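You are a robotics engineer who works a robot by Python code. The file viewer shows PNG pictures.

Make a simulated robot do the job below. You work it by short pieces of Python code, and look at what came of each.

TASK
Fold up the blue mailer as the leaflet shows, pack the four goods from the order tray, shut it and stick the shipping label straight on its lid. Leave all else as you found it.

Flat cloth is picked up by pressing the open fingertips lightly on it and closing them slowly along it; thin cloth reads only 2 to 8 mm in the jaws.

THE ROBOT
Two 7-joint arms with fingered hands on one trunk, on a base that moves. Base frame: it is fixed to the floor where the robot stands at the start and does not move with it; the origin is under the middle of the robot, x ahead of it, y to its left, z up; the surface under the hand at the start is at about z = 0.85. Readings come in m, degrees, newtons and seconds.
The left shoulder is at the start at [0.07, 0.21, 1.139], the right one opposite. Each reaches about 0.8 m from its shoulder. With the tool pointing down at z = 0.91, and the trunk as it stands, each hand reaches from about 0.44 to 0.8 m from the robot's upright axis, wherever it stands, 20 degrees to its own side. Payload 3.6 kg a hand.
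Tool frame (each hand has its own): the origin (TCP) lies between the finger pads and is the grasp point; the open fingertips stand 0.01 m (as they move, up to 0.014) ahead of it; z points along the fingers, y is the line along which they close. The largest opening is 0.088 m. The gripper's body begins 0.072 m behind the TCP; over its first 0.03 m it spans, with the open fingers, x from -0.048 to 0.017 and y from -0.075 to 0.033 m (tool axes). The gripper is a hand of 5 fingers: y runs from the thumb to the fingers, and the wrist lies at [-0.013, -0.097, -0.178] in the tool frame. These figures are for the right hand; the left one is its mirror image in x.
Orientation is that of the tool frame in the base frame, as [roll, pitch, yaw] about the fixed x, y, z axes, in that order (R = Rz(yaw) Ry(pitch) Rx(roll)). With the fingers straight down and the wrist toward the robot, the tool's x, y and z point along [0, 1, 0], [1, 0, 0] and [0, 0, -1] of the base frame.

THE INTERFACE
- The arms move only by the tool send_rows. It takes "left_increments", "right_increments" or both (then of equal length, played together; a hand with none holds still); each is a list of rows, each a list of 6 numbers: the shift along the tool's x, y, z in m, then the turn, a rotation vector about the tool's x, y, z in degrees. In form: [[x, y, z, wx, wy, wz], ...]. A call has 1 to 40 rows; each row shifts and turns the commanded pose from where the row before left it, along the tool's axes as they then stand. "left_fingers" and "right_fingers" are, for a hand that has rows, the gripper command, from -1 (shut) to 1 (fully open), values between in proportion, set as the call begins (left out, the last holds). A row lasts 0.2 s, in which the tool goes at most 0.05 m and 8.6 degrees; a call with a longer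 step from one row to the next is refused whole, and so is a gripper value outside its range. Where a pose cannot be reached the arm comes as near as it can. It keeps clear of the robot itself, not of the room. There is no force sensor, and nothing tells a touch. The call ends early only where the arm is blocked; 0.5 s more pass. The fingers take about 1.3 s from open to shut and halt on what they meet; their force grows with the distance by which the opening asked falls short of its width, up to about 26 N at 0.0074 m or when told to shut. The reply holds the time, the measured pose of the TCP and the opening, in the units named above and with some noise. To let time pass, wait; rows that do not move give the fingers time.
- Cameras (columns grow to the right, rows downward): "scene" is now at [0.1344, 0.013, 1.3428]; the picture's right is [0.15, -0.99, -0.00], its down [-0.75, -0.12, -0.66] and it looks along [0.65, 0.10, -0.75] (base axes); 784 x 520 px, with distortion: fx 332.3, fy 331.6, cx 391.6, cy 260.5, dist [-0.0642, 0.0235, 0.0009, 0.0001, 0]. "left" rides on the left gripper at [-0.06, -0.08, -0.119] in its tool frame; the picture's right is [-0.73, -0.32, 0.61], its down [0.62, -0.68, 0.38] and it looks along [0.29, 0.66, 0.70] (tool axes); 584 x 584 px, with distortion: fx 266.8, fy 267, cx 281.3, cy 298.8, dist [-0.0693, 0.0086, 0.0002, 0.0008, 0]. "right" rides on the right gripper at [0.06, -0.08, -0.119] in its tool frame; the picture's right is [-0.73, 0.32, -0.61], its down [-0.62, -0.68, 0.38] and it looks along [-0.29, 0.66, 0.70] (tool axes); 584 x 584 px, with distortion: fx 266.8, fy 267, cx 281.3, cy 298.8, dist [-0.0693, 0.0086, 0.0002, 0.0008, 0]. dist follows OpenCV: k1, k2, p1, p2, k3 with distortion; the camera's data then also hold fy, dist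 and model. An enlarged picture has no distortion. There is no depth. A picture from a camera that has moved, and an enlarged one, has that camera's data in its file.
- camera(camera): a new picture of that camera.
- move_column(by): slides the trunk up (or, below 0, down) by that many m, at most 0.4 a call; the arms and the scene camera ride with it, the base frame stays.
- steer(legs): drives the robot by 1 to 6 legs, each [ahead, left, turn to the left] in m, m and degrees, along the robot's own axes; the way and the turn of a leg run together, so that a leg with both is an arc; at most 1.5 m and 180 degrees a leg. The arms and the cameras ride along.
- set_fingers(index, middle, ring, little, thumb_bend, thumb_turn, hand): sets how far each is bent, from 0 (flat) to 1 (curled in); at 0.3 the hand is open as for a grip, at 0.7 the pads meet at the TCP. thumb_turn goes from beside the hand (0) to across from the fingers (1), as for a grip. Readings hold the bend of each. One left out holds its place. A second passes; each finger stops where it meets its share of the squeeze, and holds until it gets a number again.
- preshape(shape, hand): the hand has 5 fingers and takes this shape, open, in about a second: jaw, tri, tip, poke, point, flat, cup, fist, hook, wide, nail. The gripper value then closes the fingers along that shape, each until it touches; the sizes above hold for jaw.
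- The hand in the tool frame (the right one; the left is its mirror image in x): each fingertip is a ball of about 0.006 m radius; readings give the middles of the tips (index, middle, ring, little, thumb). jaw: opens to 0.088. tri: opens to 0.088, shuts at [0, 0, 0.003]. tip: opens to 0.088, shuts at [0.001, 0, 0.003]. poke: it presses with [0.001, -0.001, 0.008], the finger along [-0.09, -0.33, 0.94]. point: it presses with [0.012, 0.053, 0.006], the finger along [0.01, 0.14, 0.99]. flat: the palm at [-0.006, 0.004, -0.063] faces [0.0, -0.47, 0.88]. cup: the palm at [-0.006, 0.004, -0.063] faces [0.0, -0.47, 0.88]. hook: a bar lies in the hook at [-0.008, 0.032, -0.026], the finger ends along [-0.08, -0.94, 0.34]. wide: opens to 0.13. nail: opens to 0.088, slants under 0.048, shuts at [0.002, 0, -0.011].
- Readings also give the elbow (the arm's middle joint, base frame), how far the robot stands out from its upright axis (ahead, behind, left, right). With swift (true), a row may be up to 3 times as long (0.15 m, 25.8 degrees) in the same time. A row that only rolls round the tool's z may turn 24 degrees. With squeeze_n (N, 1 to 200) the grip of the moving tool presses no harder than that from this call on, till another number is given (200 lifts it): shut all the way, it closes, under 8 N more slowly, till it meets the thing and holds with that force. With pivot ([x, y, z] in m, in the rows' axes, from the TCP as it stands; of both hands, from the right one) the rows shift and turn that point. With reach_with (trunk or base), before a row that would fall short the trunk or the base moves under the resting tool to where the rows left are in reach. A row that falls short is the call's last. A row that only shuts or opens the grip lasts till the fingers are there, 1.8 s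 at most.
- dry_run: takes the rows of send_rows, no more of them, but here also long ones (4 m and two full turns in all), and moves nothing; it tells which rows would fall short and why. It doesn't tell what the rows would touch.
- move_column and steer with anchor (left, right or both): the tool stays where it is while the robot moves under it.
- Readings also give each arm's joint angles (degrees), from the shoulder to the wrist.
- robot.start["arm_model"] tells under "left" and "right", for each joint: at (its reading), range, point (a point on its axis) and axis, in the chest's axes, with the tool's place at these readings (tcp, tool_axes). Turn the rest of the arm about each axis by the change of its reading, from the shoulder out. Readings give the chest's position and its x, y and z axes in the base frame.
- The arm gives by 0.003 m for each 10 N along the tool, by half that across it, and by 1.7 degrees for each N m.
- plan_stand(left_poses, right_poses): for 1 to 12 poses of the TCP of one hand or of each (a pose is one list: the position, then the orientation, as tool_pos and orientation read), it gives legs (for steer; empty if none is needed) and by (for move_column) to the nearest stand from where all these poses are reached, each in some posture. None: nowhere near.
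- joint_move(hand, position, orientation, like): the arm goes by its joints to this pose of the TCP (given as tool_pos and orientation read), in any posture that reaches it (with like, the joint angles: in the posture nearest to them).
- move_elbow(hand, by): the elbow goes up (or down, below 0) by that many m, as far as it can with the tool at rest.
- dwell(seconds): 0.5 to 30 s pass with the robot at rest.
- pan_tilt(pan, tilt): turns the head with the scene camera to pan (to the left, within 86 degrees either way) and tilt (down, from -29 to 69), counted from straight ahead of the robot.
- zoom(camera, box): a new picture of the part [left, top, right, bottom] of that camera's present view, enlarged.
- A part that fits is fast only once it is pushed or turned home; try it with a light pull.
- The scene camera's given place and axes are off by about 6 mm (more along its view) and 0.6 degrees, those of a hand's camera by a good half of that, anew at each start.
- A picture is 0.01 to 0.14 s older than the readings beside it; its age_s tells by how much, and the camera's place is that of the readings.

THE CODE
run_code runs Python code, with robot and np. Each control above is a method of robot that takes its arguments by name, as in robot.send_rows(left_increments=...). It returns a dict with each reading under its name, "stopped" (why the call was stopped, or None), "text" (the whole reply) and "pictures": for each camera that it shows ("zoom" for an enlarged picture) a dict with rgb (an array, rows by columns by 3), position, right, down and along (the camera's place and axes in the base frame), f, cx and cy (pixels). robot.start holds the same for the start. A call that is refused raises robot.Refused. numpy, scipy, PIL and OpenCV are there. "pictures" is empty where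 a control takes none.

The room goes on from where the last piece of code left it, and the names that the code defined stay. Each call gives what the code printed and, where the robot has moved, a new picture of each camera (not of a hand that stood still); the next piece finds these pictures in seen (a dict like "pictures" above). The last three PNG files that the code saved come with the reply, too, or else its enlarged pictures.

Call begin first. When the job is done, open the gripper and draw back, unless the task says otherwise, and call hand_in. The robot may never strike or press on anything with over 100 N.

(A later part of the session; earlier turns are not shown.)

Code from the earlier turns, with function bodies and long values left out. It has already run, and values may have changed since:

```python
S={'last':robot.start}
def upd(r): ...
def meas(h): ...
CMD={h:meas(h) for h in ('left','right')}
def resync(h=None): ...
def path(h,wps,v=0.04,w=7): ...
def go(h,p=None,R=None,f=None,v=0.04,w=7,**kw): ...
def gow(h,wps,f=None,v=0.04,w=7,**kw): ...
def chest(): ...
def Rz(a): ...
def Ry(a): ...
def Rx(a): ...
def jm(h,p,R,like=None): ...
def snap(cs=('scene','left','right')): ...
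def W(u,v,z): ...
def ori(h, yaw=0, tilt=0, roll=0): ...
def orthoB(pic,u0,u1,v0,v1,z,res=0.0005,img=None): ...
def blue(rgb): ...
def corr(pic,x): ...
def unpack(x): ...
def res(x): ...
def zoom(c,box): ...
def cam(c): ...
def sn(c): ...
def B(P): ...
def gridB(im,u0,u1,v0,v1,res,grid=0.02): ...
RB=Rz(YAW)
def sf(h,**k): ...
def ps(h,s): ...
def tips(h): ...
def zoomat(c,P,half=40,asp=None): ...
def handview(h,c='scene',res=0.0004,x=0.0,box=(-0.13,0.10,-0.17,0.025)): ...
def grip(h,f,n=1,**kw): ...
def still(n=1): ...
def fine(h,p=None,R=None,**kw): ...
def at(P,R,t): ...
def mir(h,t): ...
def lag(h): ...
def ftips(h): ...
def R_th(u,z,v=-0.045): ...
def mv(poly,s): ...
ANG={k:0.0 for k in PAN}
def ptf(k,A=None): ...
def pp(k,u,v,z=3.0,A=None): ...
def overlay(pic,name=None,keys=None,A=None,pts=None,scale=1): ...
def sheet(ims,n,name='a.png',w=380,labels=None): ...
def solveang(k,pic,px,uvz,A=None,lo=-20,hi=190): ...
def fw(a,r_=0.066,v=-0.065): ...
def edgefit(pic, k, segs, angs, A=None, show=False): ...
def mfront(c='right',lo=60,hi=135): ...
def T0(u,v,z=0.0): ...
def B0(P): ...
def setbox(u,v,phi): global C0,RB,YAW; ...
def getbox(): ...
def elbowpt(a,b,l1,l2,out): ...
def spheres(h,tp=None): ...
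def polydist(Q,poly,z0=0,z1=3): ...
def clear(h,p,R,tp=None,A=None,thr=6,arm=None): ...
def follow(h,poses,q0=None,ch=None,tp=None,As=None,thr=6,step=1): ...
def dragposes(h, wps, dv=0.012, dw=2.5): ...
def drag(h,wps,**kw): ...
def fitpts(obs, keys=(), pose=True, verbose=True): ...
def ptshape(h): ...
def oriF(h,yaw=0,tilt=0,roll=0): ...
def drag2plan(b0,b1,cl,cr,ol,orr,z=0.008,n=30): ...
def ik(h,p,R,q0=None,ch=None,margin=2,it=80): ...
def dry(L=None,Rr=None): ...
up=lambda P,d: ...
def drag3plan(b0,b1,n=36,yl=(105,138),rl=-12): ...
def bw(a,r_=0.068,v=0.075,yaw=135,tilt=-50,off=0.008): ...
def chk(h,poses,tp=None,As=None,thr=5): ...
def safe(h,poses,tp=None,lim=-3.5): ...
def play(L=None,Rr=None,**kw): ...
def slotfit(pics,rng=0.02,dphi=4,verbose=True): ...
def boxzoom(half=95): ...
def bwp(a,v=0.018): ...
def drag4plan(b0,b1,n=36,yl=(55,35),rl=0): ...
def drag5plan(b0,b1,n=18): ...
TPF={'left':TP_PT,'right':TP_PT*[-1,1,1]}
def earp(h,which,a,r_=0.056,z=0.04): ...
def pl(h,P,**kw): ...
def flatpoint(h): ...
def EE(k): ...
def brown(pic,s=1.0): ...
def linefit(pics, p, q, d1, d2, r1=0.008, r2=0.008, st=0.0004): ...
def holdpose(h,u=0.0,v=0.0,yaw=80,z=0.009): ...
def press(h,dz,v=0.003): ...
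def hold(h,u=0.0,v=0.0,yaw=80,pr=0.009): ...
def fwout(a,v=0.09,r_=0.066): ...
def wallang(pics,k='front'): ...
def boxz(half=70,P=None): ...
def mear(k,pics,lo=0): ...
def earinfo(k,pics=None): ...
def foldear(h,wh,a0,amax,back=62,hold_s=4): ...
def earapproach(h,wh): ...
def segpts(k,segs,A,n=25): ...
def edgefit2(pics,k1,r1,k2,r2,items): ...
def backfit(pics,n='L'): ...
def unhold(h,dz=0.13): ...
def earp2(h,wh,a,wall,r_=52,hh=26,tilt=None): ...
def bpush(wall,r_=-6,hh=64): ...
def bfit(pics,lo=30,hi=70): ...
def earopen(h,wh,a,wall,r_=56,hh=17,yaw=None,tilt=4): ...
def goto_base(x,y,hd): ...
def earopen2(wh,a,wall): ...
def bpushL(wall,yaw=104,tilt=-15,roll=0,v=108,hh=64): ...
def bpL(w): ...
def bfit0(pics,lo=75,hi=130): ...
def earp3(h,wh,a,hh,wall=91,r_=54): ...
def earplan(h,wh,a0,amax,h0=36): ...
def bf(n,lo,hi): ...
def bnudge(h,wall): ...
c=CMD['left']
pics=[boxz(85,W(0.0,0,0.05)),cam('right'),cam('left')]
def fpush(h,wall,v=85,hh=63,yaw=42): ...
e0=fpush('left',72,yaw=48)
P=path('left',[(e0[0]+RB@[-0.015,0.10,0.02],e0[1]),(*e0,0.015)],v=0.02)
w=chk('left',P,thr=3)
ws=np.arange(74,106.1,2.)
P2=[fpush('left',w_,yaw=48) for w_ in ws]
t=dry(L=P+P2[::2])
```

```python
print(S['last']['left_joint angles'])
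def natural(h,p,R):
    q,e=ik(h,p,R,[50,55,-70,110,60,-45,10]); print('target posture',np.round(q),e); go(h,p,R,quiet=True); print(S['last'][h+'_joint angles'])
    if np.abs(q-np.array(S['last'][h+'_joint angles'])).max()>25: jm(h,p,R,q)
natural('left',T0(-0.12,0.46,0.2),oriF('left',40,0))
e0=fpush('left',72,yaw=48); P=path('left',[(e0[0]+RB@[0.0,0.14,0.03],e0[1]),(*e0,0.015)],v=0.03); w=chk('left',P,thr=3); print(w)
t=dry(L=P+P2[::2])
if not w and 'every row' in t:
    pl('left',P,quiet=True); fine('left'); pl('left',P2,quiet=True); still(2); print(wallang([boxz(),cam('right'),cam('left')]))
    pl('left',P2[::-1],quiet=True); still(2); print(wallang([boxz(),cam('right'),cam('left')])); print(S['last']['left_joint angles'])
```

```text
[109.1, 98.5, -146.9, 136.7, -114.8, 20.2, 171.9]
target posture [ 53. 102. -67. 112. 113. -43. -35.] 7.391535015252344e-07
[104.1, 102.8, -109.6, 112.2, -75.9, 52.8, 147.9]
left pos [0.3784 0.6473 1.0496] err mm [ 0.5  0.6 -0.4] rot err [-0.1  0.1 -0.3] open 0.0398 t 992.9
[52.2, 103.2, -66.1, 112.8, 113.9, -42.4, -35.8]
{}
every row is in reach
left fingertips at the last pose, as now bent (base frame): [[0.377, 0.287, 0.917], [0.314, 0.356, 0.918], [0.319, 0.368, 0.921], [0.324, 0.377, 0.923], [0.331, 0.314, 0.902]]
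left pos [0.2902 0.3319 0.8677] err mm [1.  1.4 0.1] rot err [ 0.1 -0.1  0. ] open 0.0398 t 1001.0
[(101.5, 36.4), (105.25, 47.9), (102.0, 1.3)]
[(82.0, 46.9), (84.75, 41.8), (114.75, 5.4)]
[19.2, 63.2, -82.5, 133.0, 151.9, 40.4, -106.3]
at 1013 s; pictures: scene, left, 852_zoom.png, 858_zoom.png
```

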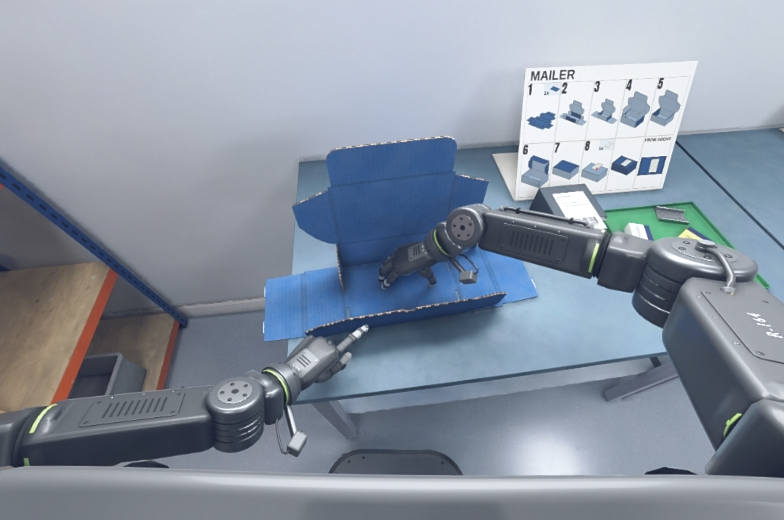

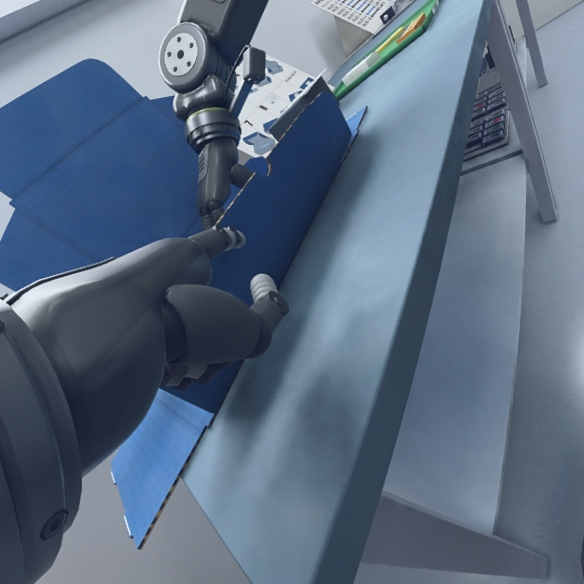

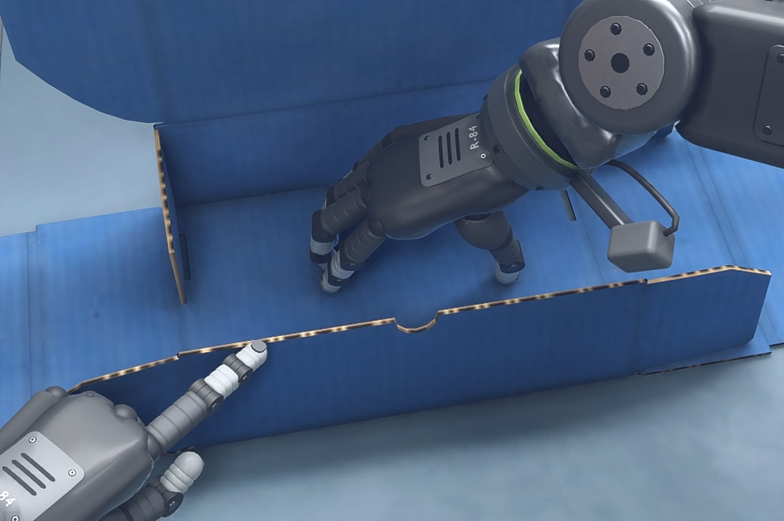

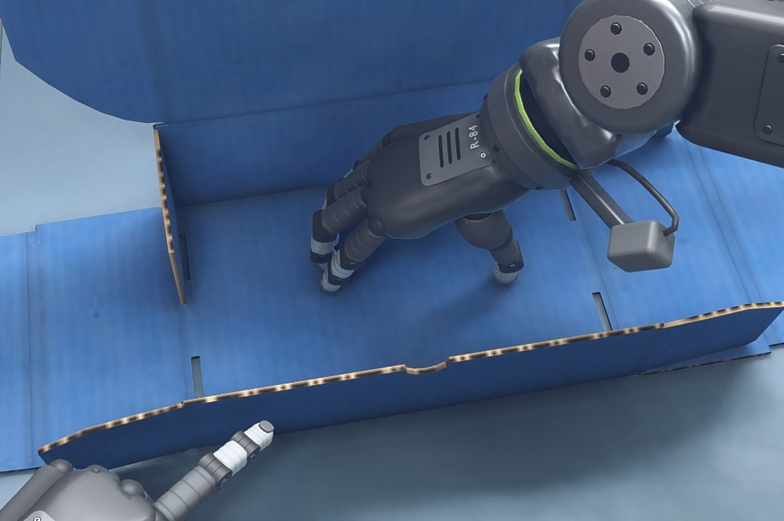

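```python
ws=np.arange(76,123.1,2.35); P2=[fpush('left',w_,yaw=48) for w_ in ws]; print(chk('left',P2,As=[dict(ANG,front=max(w_,82),feL=-5) for w_ in ws],thr=8),clear('right',*meas('right'),A=dict(ANG,front=121),thr=8))
t=dry(L=P2)
if 'every row' in t:
    pl('left',P2,quiet=True); still(6); z0=boxz(); print(wallang([z0,cam('right')]))
    for w_ in (110,100,94,90,86,82):
        go('left',*fpush('left',w_,yaw=48),v=0.002,quiet=True); z1=boxz(); print(w_,wallang([z1,cam('right')]))
    sheet([z0,z1],2,w=500)
```

```text
{'index-front': (-0.3, 3)} {'index-base': 0.7, 'ring-base': 3.2, 'thumb-base': -0.2, 'middle-base': -0.1, 'index-TABLE': 3.7, 'ring-TABLE': 6.2, 'thumb-TABLE': 2.8, 'middle-TABLE': 2.9}
every row is in reach
left fingertips at the last pose, as now bent (base frame): [[0.392, 0.292, 0.912], [0.33, 0.361, 0.912], [0.336, 0.373, 0.915], [0.34, 0.382, 0.918], [0.347, 0.319, 0.896]]
[(111.5, 25.6), (120.0, 29.8)]
110 [(108.0, 30.1), (113.75, 40.3)]
100 [(101.25, 37.5), (99.25, 50.2)]
94 [(92.75, 42.9), (95.0, 48.9)]
90 [(92.75, 42.7), (95.0, 49.0)]
86 [(92.75, 42.8), (95.0, 48.8)]
82 [(92.75, 42.9), (95.75, 50.4)]
at 1038 s; pictures: scene, left, a.png
```

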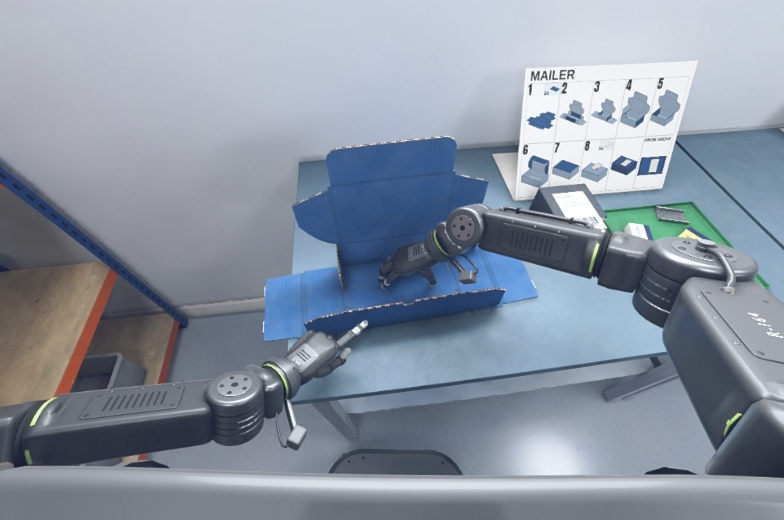

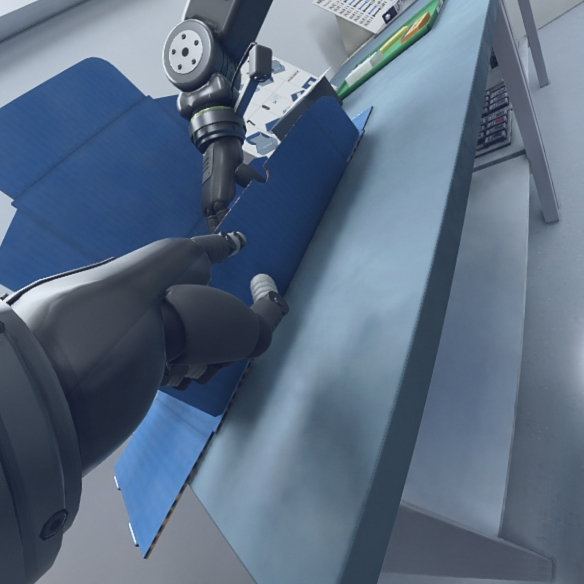

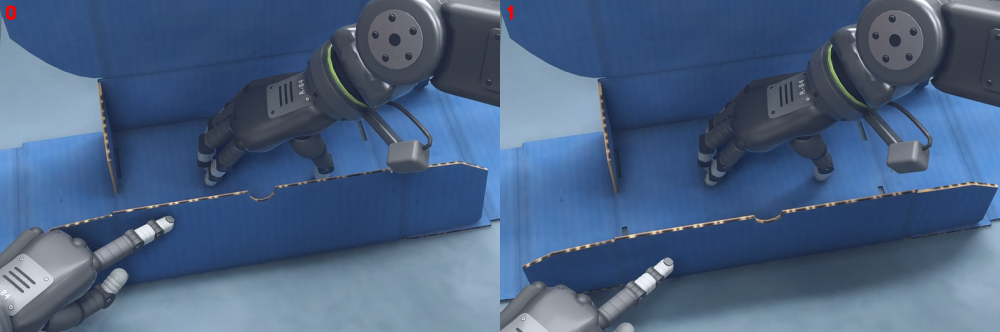

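```python
ANG['front']=93; ANG['feL']=-4
def ff(n,lo,hi):
    z=boxz(75,W(0.0,0,0.05)); ANG['front']=wallang([z])[0][0]; m=edgefit(z,'fe'+n,EE('fe'+n),np.arange(lo,hi,0.5)); ANG['fe'+n]=m[0]; print('front',ANG['front'],'ear',m); return z
P2,Q2=earplan('left','f',-18,121)
c=CMD['left']; P=path('left',[(c[0]+RB@[-0.015,0.06,0],None),(*P2[0],0.012)],v=0.015); w=chk('left',P,thr=2); print(w)
t=dry(L=P+P2[::2]+Q2[::3])
if not w and 'every row' in t:
    pl('left',P,quiet=True); fine('left'); pl('left',P2,quiet=True); still(2); i1=ff('L',90,135)
    pl('left',Q2,quiet=True); still(2); i2=ff('L',70,110); sheet([i1,i2],2,w=500)
```

```text
{'index-feL': (-2.1, 29)}
{}
left hand would fall short: row 21, 23, 27, 29, 31 (row 21: joint 3, 5 at its end (1 is at the shoulder); short by 0.008 m and 2.0 degrees; another posture of the arm reaches the last pose; with reach_with the robot looks for a place from which the rows are in reach)
left fingertips at the last pose, as now bent (base frame): [[0.405, 0.348, 0.868], [0.38, 0.432, 0.901], [0.39, 0.44, 0.905], [0.399, 0.445, 0.908], [0.374, 0.394, 0.872]]
at 1040 s; pictures: scene
```

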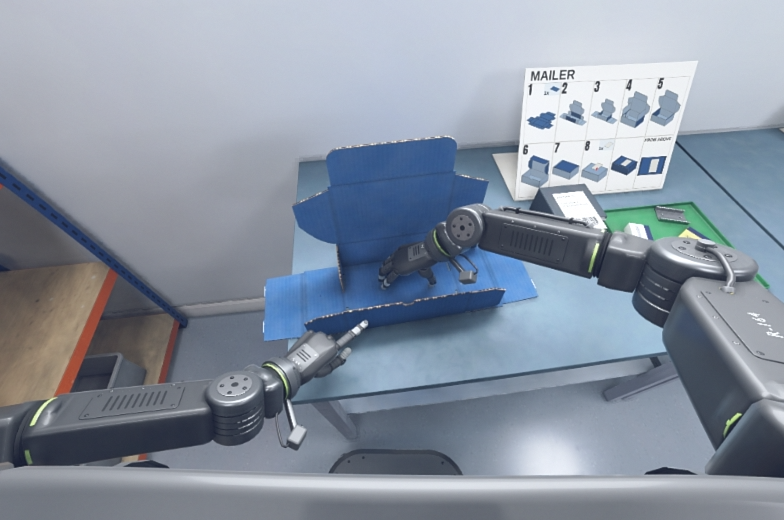

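```python
def natural(h,p,R,q0=(15,55,-30,110,70,-60,-10)):
    q,e=ik(h,p,R,list(q0)); go(h,p,R,quiet=True)
    if np.abs(q-np.array(S['last'][h+'_joint angles'])).max()>25: jm(h,p,R,q)
c=CMD['left']; go('left',c[0]+RB@[-0.015,0.16,0.05],quiet=True)
natural('left',T0(-0.12,0.46,0.16),oriF('left',45,0))
P=path('left',[(P2[0][0]+RB@[-0.01,0.08,0.02],P2[0][1]),(*P2[0],0.012)],v=0.03); w=chk('left',P,thr=2); print(w)
t=dry(L=P[::2]+P2[::2]+Q2[::3])
if not w and 'every row' in t:
    pl('left',P,quiet=True); fine('left'); print(S['last']['left_joint angles']); pl('left',P2); still(2); i1=ff('L',90,135)
    pl('left',Q2,quiet=True); still(2); i2=ff('L',70,110); sheet([i1,i2],2,w=500)
```

```text
left pos [0.377  0.6459 1.0106] err mm [-0.9 -0.8  0.6] rot err [-0.   0.1 -0.3] open 0.0398 t 1048.0
[20.8, 103.4, -46.6, 109.1, 127.1, -33.6, -52.8]
{}
every row is in reach
left fingertips at the last pose, as now bent (base frame): [[0.406, 0.348, 0.868], [0.381, 0.431, 0.902], [0.391, 0.439, 0.906], [0.4, 0.445, 0.909], [0.375, 0.393, 0.873]]
left pos [0.2821 0.4259 0.8613] err mm [0.1 1.4 0.4] rot err [-0.1  0.   0.1] open 0.0398 t 1055.5
[73.6, 76.0, -134.3, 131.0, -20.0, -22.4, 77.6]
left pos [0.3997 0.3888 0.8555] err mm [-0.2  1.3  0.7] rot err [ 0.2  0.3 -0.1] open 0.0382 t 1064.0
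front 86.0 ear (130.0, 33.6)
front 85.75 ear (92.0, 41.0)
at 1070 s; pictures: scene, left, a.png
```

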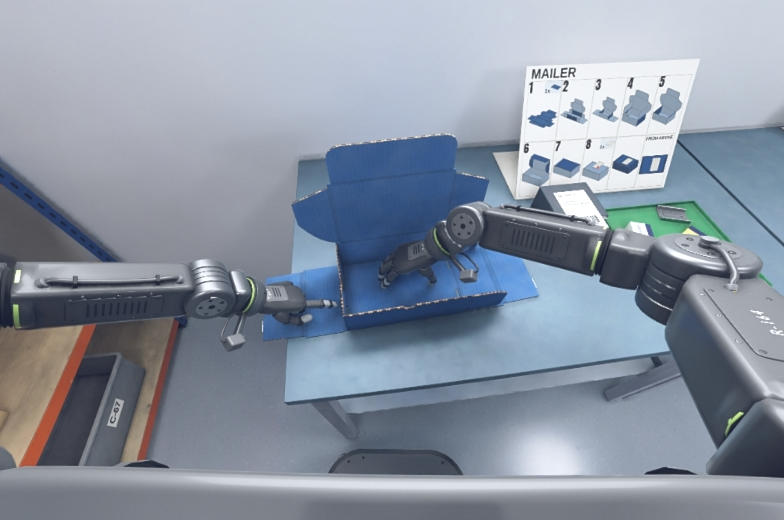

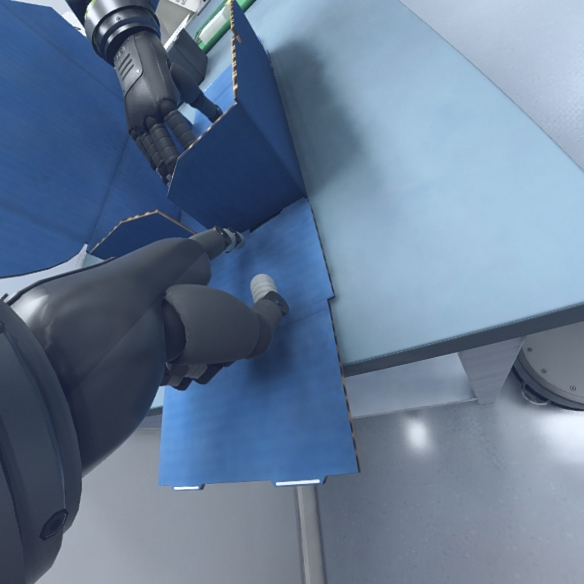

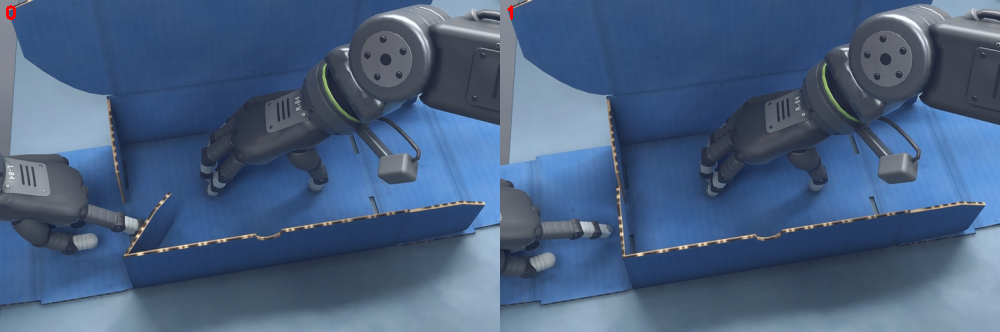

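```python
c=CMD['left']; gow('left',[(c[0]+RB@[0,0.06,0.02],None,0.015),(T0(-0.16,0.30,0.2),oriF('left',55,-5))],quiet=True)
unhold('right',0.14); go('right',T0(-0.2,-0.16,0.24),oriF('right',60,-5),quiet=True)
print(B0(tips('left')[0]))
r=upd(robot.steer(legs=[[0.012,-0.185,0],[0,0,15.5]])); resync(); print(r['stopped'],r['robot x, y, heading'],B0(tips('left')[0]),B0(tips('right')[0]))
ps('left','jaw'); flatpoint('right')
pics=[boxz(85,W(0.0,0,0.05)),cam('right'),cam('left')]; slotfit(pics,0.006,2); print(wallang(pics)); ANG['front']=wallang(pics[:1])[0][0]
edgefit2(pics,'back',np.arange(75,100,0.5),'beR',np.arange(-10,30,1.5),[('beL',EE('beL')),('beR',EE('beR'))]); print(mear('feR',pics,-15))
print(S['last']['left_joint angles'],S['last']['right_joint angles'])
```

```text
[-0.1201  0.2289  0.228 ]
None [-0.0048, 0.04, 15.8] [-0.1821  0.1526  0.2276] [-0.1447 -0.1948  0.2426]
[[ 0.0108  0.0804 -0.0202]
 [ 0.0154  0.0257 -0.0229]]
slotfit score 201 shift mm 1.0 0.5 dphi -0.50 [-0.0789, 0.0257, 5.25]
[(85.0, 40.6), (85.5, 11.0), (84.75, 7.5)]
back 90.5 beR 2.0 score 34.8
[(2.5, 47.9), (4.0, 23.8), (2.5, 2.3)]
[95.9, 95.5, -106.6, 135.1, 91.9, -41.8, -15.0] [79.3, 85.2, -81.2, 135.4, 101.2, -48.8, -20.2]
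at 1089 s; pictures: scene, right, left, 923_zoom.png
```

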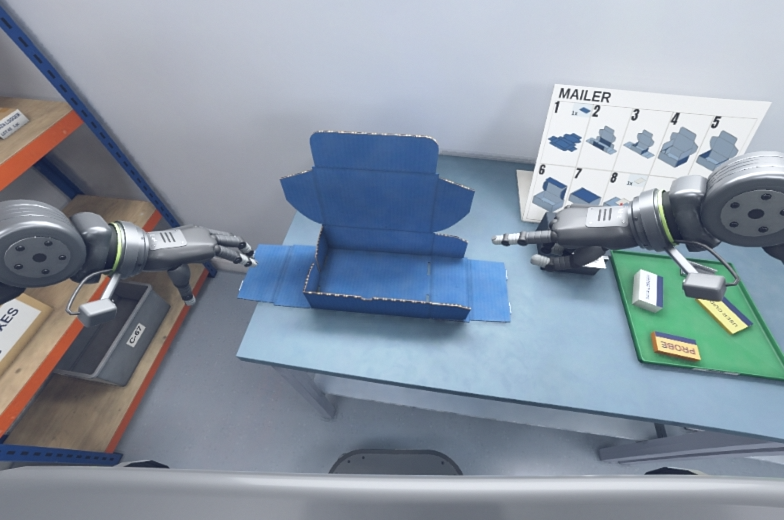

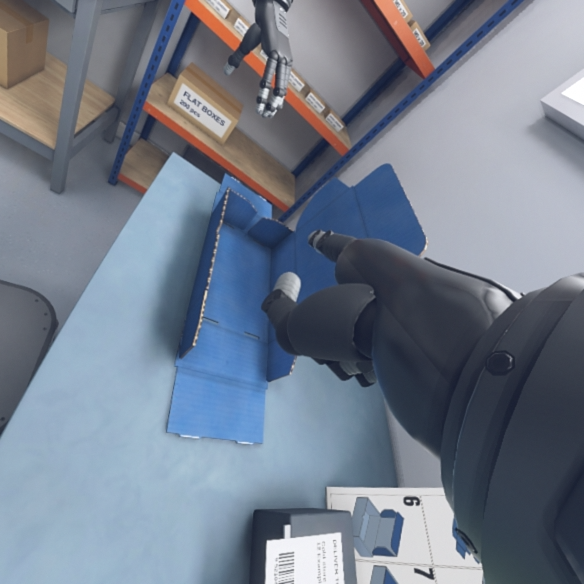

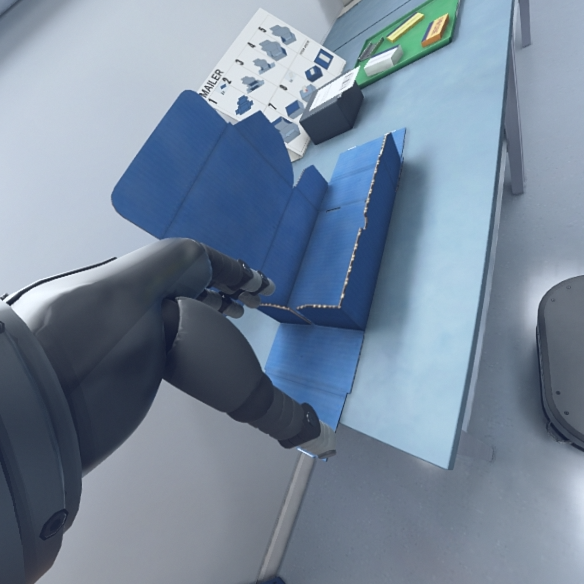

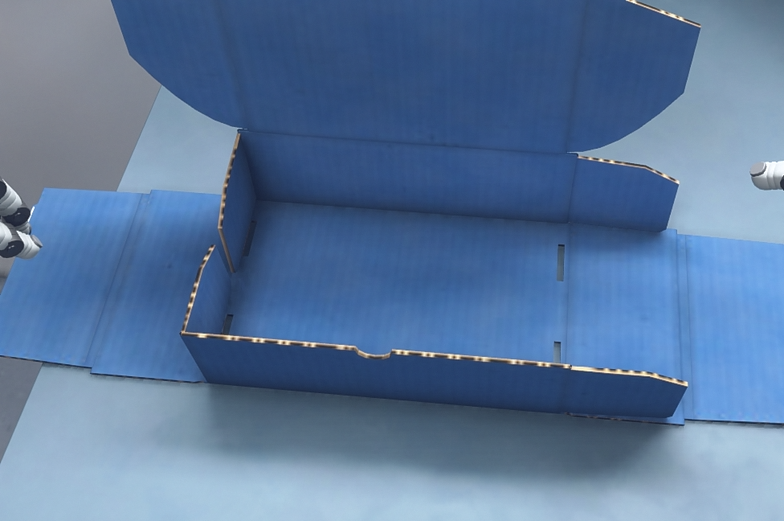

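```python
def hold(h,u=0.0,v=0.0,yaw=80,pr=0.009,dz=0.12):
    hp=holdpose(h,u,v,yaw)
    P=path(h,[up(hp,dz),(*up(hp,0.012),0.02)]); w=chk(h,P,thr=3); t=dry(**{'L' if h=='left' else 'Rr':P[::2]+[hp]})
    if w or 'every row' not in t: raise Exception('hold path %s'%w)
    pl(h,P,quiet=True); fine(h); press(h,0.012+pr)
hold('left',-0.008,0.0,75,0.0095)
P2,Q2=earplan('right','b',-12,120)
P=path('right',[(P2[0][0]+RB@[-0.06,-0.06,0.10],P2[0][1]),(P2[0][0]+RB@[0,-0.05,0.02],P2[0][1]),(*P2[0],0.012)],v=0.025); w=chk('right',P,thr=4); print(w)
t=dry(Rr=P[::2]+P2[::2]+Q2[::3])
if not w and 'every row' in t:
    pl('right',P,quiet=True); fine('right'); pl('right',P2); still(2); i1=bf('R',90,135)
    pl('right',Q2,quiet=True); still(2); i2=bf('R',70,110); sheet([i1,i2],2,w=500)
```

```text
every row is in reach
left fingertips at the last pose, as now bent (base frame): [[0.467, 0.171, 0.861], [0.48, 0.177, 0.86], [0.493, 0.183, 0.863], [0.503, 0.191, 0.878], [0.429, 0.263, 0.86]]
left pos [0.4522 0.216  0.8733] err mm [ 1.1 -0.6 -0.2] rot err [ 0.  -0.1  0. ] open 0.083 t 1094.6
lag [ 0.8399 -2.543   7.4004] [ 8.7  7.3 10.6 26.3  6.5] [0.3, 0.31, 0.3, 0.32, 0.29, 0.97]
{'index-beR': (-0.5, 4)}
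{}
every row is in reach
right fingertips at the last pose, as now bent (base frame): [[0.511, 0.088, 0.867], [0.531, 0.003, 0.899], [0.544, 0.001, 0.903], [0.554, 0.002, 0.907], [0.507, 0.033, 0.872]]
right pos [ 0.6053 -0.0065  0.8591] err mm [-0.4 -0.9 -0.2] rot err [-0.   0.2  0.1] open 0.0406 t 1104.0
right pos [0.5068 0.0442 0.8537] err mm [-0.9 -0.4  0.4] rot err [-0.   0.  -0.2] open 0.0362 t 1112.0
back 80.5 beR 112.5 score 30.6
back 81.0 beR 89.5 score 29.2
at 1120 s; pictures: scene, right, left, a.png
```

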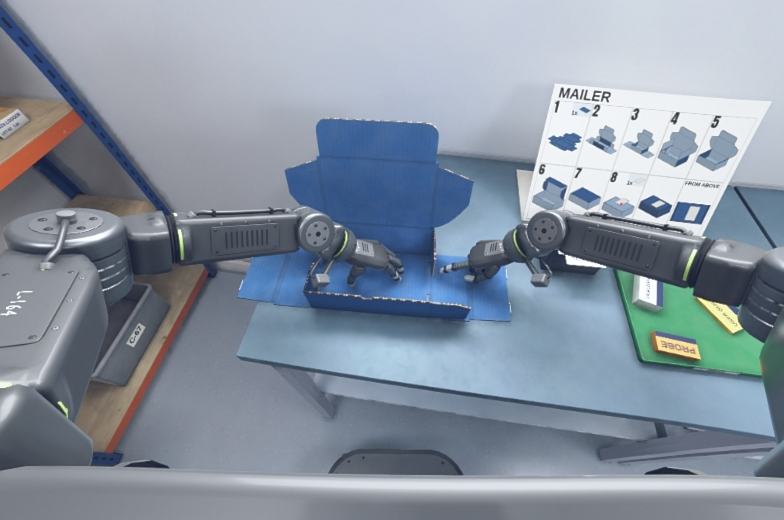

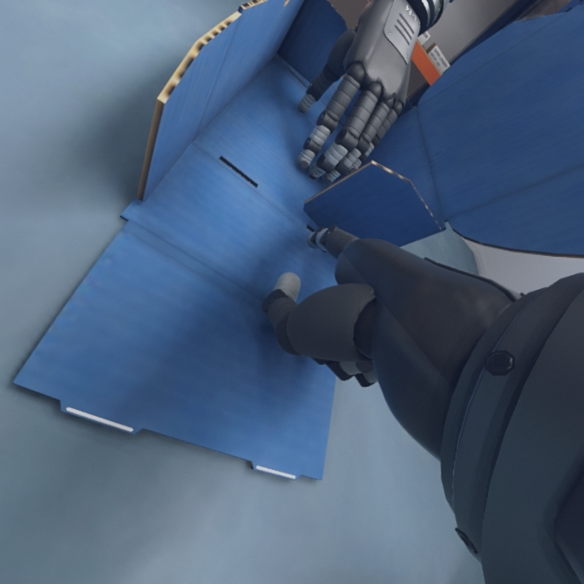

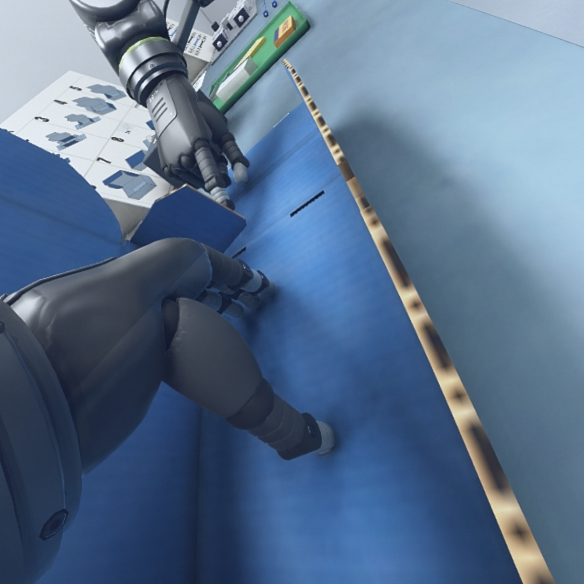

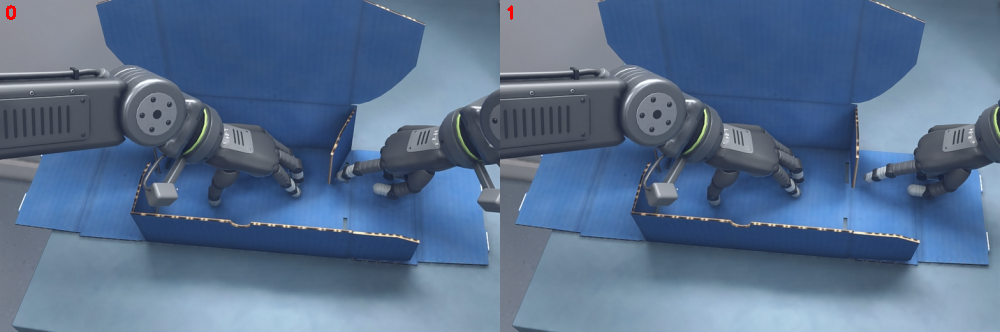

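```python
c=CMD['right']; e0=bnudge('right',71)
P=path('right',[(c[0]+RB@[0,-0.04,0.015],None),(e0[0]+RB@[0,-0.06,-0.015],e0[1]),(*e0,0.012)],v=0.018); w=chk('right',P,thr=3); print(w)
ws=np.arange(74,96.1,2.); P2=[bnudge('right',w_) for w_ in ws]
t=dry(Rr=P+P2)
assert not w and 'every row' in t
pl('right',P,quiet=True); fine('right'); pl('right',P2,quiet=True); still(2); i0=bf('R',80,105)
pl('right',[bnudge('right',w_) for w_ in np.arange(95,77,-1.)],quiet=True); still(2); i1=bf('R',80,105)
P2,Q2=earplan('right','f',-14,118)
c=CMD['right']; P=path('right',[(c[0]+RB@[0,-0.11,0.0],None),(P2[0][0]+RB@[0,-0.055,0.015],P2[0][1]),(*P2[0],0.012)],v=0.022); w=chk('right',P,thr=3); print(w)
t=dry(Rr=P[::2]+P2[::2]+Q2[::3])
assert not w and 'every row' in t
pl('right',P,quiet=True); fine('right'); pl('right',P2); still(2); i2=ff('R',90,135)
pl('right',Q2,quiet=True); still(2); i3=ff('R',70,110); sheet([i0,i1,i2,i3],2,w=500)
```

```text
{}
every row is in reach
right fingertips at the last pose, as now bent (base frame): [[0.557, 0.126, 0.913], [0.594, 0.042, 0.922], [0.607, 0.042, 0.925], [0.617, 0.043, 0.929], [0.563, 0.072, 0.904]]
right pos [0.6087 0.0619 0.8704] err mm [0.6 1.2 0.2] rot err [-0.1 -0.  -0.4] open 0.0399 t 1128.2
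back 93.0 beR 89.0 score 18.6
back 89.5 beR 89.0 score 21.6
{'index-feR': (-1.5, 19)}
{}
every row is in reach
right fingertips at the last pose, as now bent (base frame): [[0.46, 0.078, 0.868], [0.466, -0.009, 0.901], [0.479, -0.012, 0.905], [0.489, -0.014, 0.909], [0.447, 0.024, 0.874]]
right pos [ 0.3769 -0.0418  0.8592] err mm [ 0.7 -0.6 -0.1] rot err [ 0.1 -0.  -0.2] open 0.0396 t 1149.2
right pos [0.4708 0.0327 0.8527] err mm [ 1.2 -2.5 -0.6] rot err [-0.  -0.1 -0.1] open 0.0346 t 1157.3
front 85.5 ear (109.5, 51.7)
front 85.0 ear (84.5, 51.7)
at 1163 s; pictures: scene, right, a.png
```

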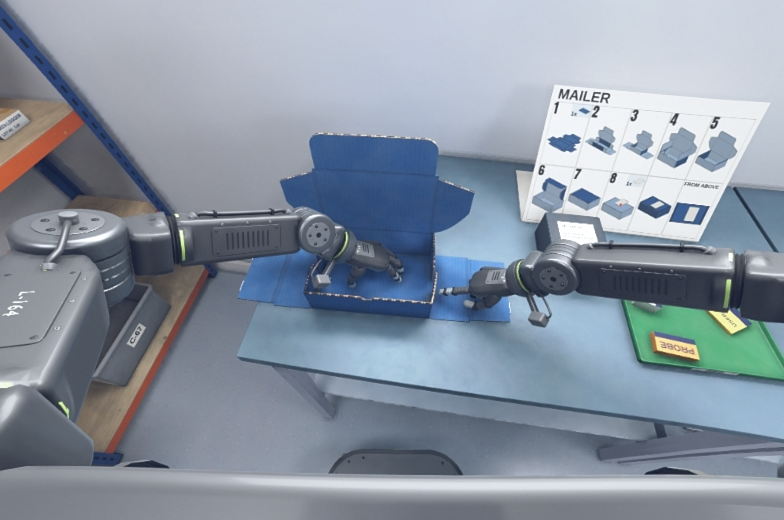

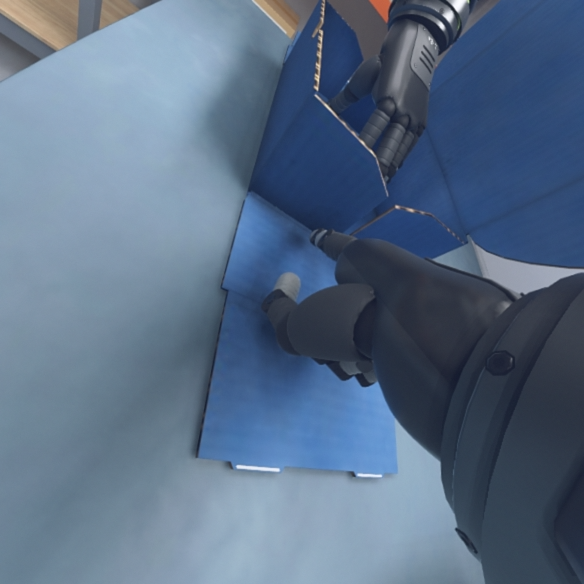

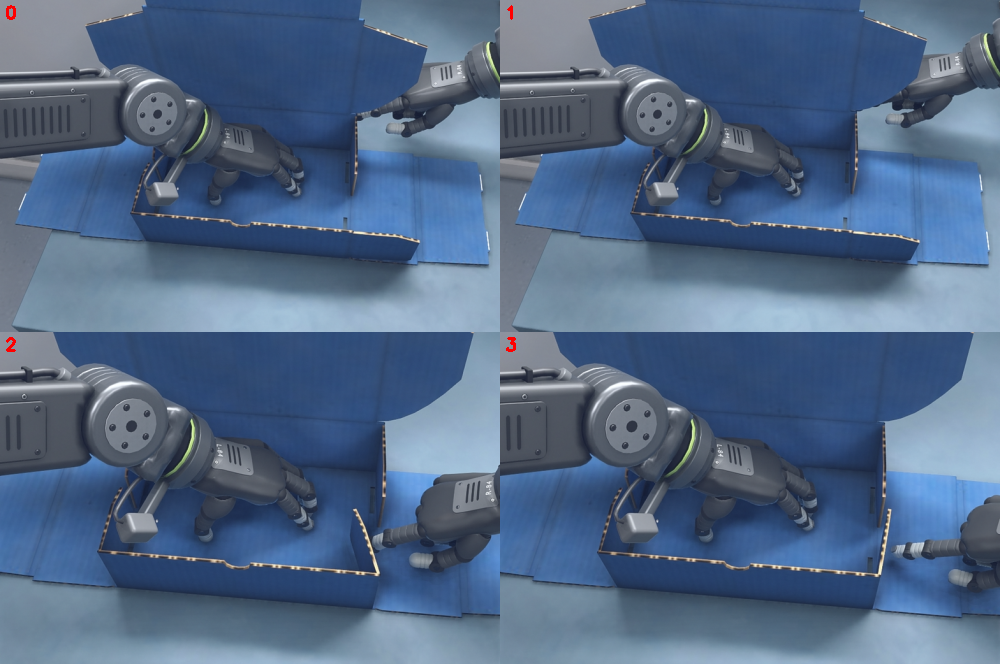

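```python
an=np.linspace(78,130,14); P2=[earp3('right','f',a,np.interp(a,[78,130],[25,18]),wall=88,r_=56) for a in an]; Q2=[earp3('right','f',a,np.interp(a,[78,130],[15,18]),wall=88,r_=56) for a in np.linspace(128,78,18)]
pl('right',path('right',[P2[0]],0.005)+P2,quiet=True); still(2); i2=ff('R',90,140)
pl('right',Q2,quiet=True); still(2); i3=ff('R',70,110)
e0=fpush('right',74,v=100,yaw=55); c=CMD['right']
P=path('right',[(c[0]+RB@[0,-0.03,0.02],None),(e0[0]+RB@[0,-0.05,0.0],e0[1]),(*e0,0.012)],v=0.018); w=chk('right',P,thr=3); print(w)
P2=[fpush('right',w_,v=100,yaw=55) for w_ in np.arange(76,96.1,2.)]
t=dry(Rr=P+P2)
assert not w and 'every row' in t
pl('right',P,quiet=True); fine('right'); pl('right',P2,quiet=True); still(2); ff('R',70,110)
pl('right',[fpush('right',w_,v=100,yaw=55) for w_ in np.arange(95,78,-1.)],quiet=True); still(2); i4=ff('R',70,110); sheet([i3,overlay(i4)],2,w=600)
```

```text
front 84.25 ear (128.5, 49.9)
front 84.25 ear (96.5, 52.9)
{}
every row is in reach
right fingertips at the last pose, as now bent (base frame): [[0.402, 0.104, 0.917], [0.381, 0.014, 0.916], [0.391, 0.006, 0.919], [0.4, 0.001, 0.923], [0.375, 0.058, 0.902]]
right pos [0.3562 0.0332 0.865 ] err mm [-1.3  0.6 -1.9] rot err [ 0.   0.1 -0.1] open 0.0402 t 1182.9
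front 91.75 ear (96.5, 52.3)
front 91.5 ear (96.5, 52.9)
at 1193 s; pictures: scene, right, a.png
```

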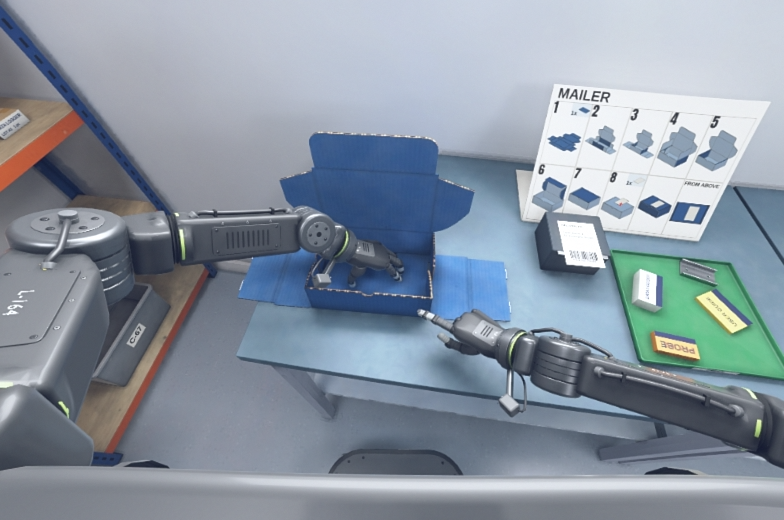

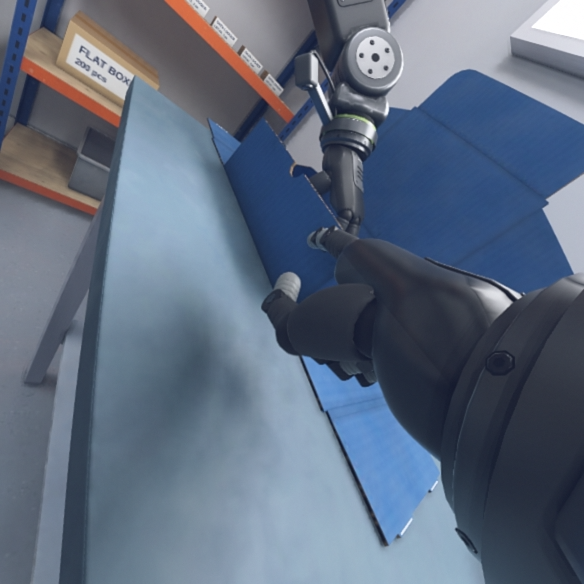

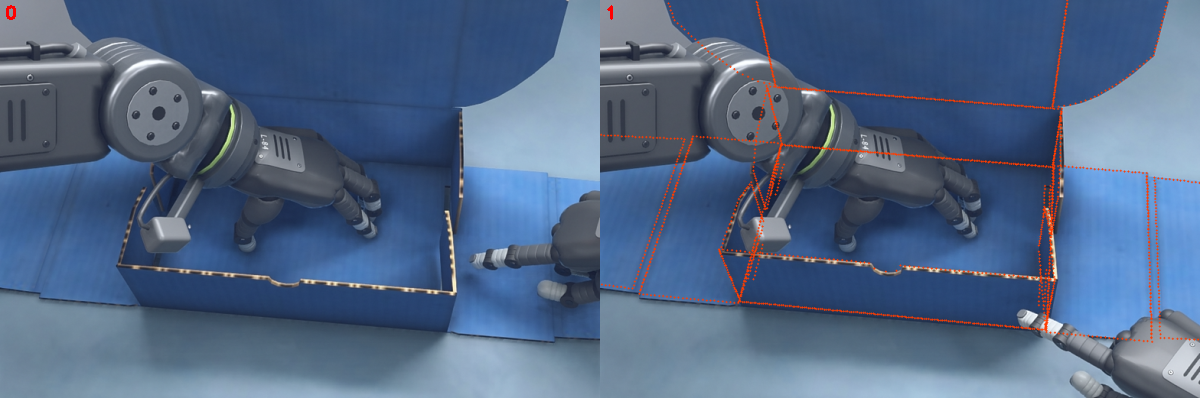

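```python
c=CMD['right']; gow('right',[(c[0]+RB@[-0.01,-0.05,0.03],None,0.015),(W(-0.06,-0.25,0.14),ori('right',70,-8))],quiet=True)
unhold('left',0.04); hold('left',-0.008,0.033,75,0.0095,dz=0.03)
ps('right','nail'); still(); r=grip('right',-0.1); still(); TH=np.mean([still()['right_fingertips'][4] for i in range(3)],0); print(TH)
R1=ori('right',84,-8)
def S_th(v,z,u=0.0): return (at(W(u,-v,z),R1,TH),R1)
P=path('right',[S_th(0.297,0.06),(*S_th(0.297,0.018),0.012)],v=0.025); w=chk('right',P,thr=6); print(w); t=dry(Rr=P+[S_th(0.285,0.006),S_th(0.25,0.06)])
assert not w and 'every row' in t
pl('right',P,quiet=True); fine('right')
pics=[boxz(),cam('right'),cam('left')]; slotfit(pics,0.005,1.5)
overlay(cam('right'),'a.png',scale=1.5); print(S['last']['right_joint angles'])
```

```text
every row is in reach
left fingertips at the last pose, as now bent (base frame): [[0.463, 0.201, 0.861], [0.476, 0.206, 0.86], [0.489, 0.212, 0.863], [0.499, 0.221, 0.878], [0.425, 0.292, 0.86]]
left pos [0.445  0.2508 0.8739] err mm [-0.1  1.7  0.4] rot err [ 0.  -0.1  0. ] open 0.083 t 1202.3
lag [ 1.3882 -1.4674  8.1004] [ 9.4  9.8 11.3 28.   6.9] [0.3, 0.31, 0.3, 0.32, 0.26, 0.97]
[ 0.0008 -0.0253 -0.011 ]
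{}
every row is in reach
right fingertips at the last pose, as now bent (base frame): [[0.499, 0.022, 0.915], [0.509, -0.009, 0.94], [0.524, -0.012, 0.948], [0.534, -0.013, 0.953], [0.503, -0.028, 0.909]]
right pos [ 0.5116 -0.0482  0.8609] err mm [-0.5 -0.9  0.3] rot err [-0.1 -0.4  0.1] open 0.0385 t 1215.9
slotfit score 109 shift mm 1.0 -0.5 dphi 0.00 [-0.0778, 0.0253, 5.25]
[54.3, 57.5, -84.6, 86.0, 121.8, -42.0, -79.1]
at 1219 s; pictures: scene, right, left, a.png
```

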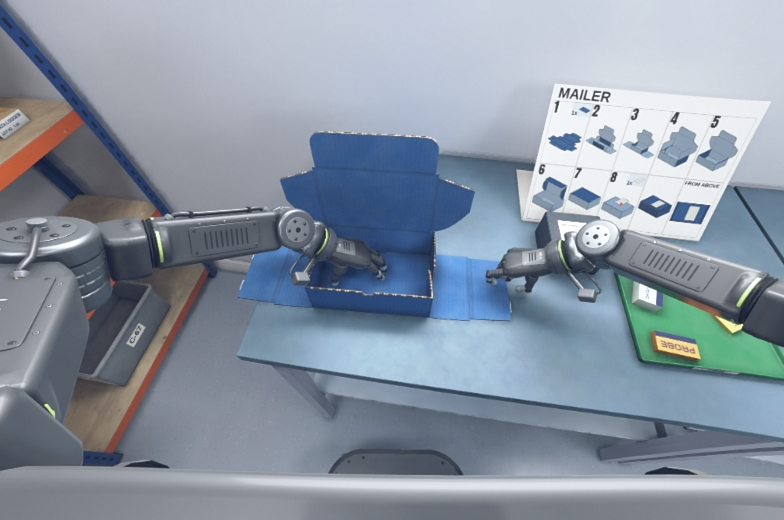

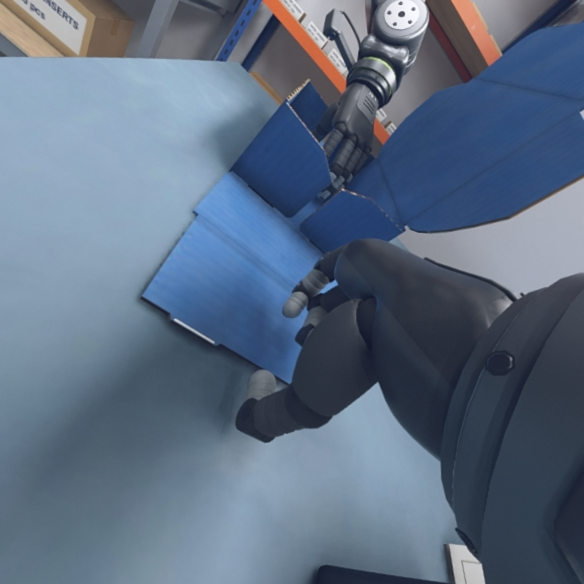

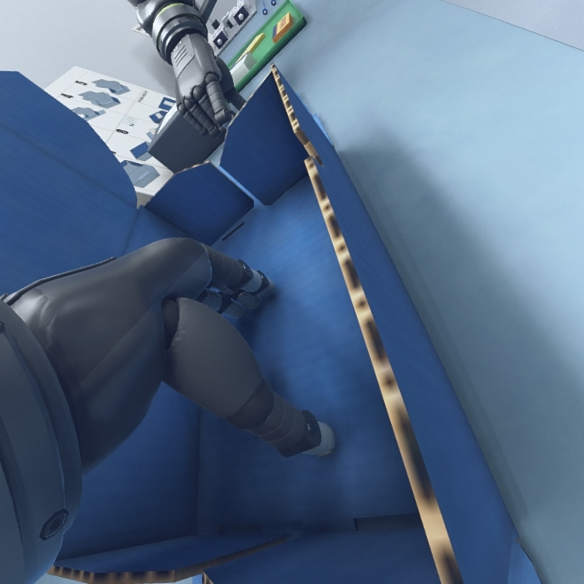

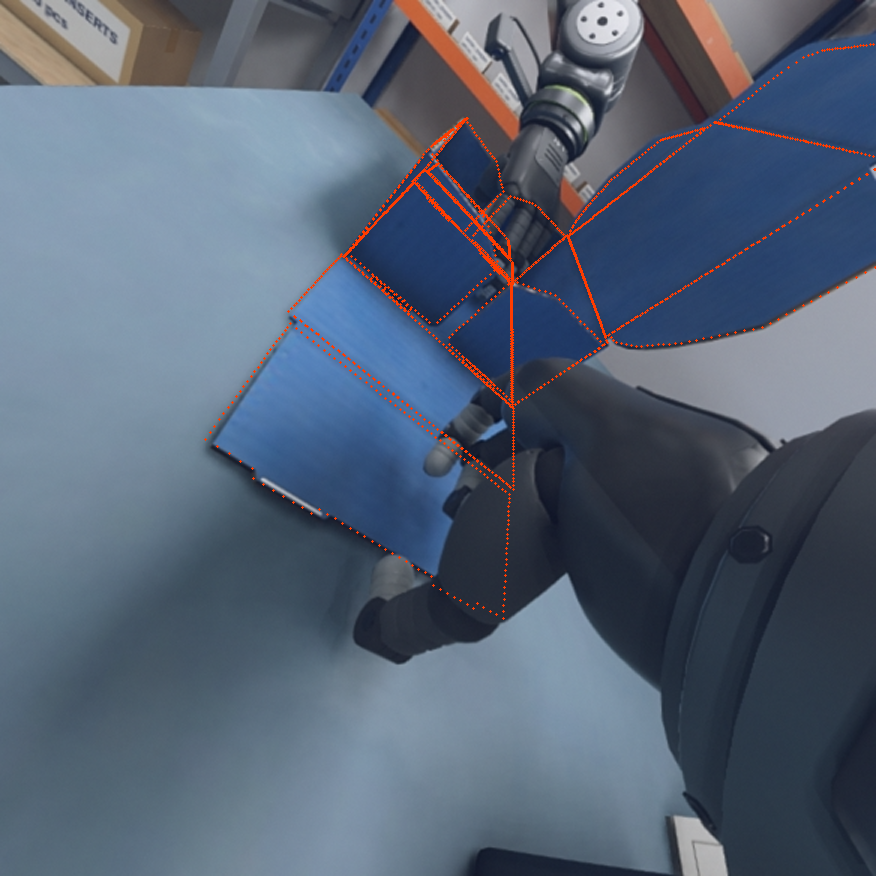

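```python
E=0.2787; ims=[]
gow('right',[(*S_th(E+0.013,0.010),0.004),(*S_th(E+0.012,0.005),0.003)],quiet=True); print(lag('right'),ftips('right')[4])
for dv,z in ((0.006,0.005),(0.003,0.0055),(0.002,0.008),(0.001,0.011),(0.0,0.014),(-0.0012,0.018)):
    go('right',*S_th(E+dv,z),v=0.002,quiet=True); print(dv,z,lag('right'),ftips('right')[4])
    ims.append(zoom('right',[120,170,360,410]))
sheet(ims,3)
```

```text
[-0.3087  0.422   0.4719] [  -0.3 -290.3    5.5]
0.006 0.005 [-0.6163 -0.1296  1.9719] [  -0.7 -286.5    6.6]
0.003 0.0055 [-2.3397 -0.3674  0.5719] [  -2.4 -283.8    5.6]
0.002 0.008 [-1.4068 -0.7274  0.4719] [  -1.5 -283.1    8. ]
0.001 0.011 [-0.3938 -1.204  -0.6281] [  -3.5 -282.5   11. ]
0.0 0.014 [-1.0135 -2.8006 -0.1281] [  -4.2 -283.1   14.5]
-0.0012 0.018 [-1.1918 -3.8657 -0.4281] [  -4.4 -282.9   18.2]
at 1230 s; pictures: scene, right, a.png
```

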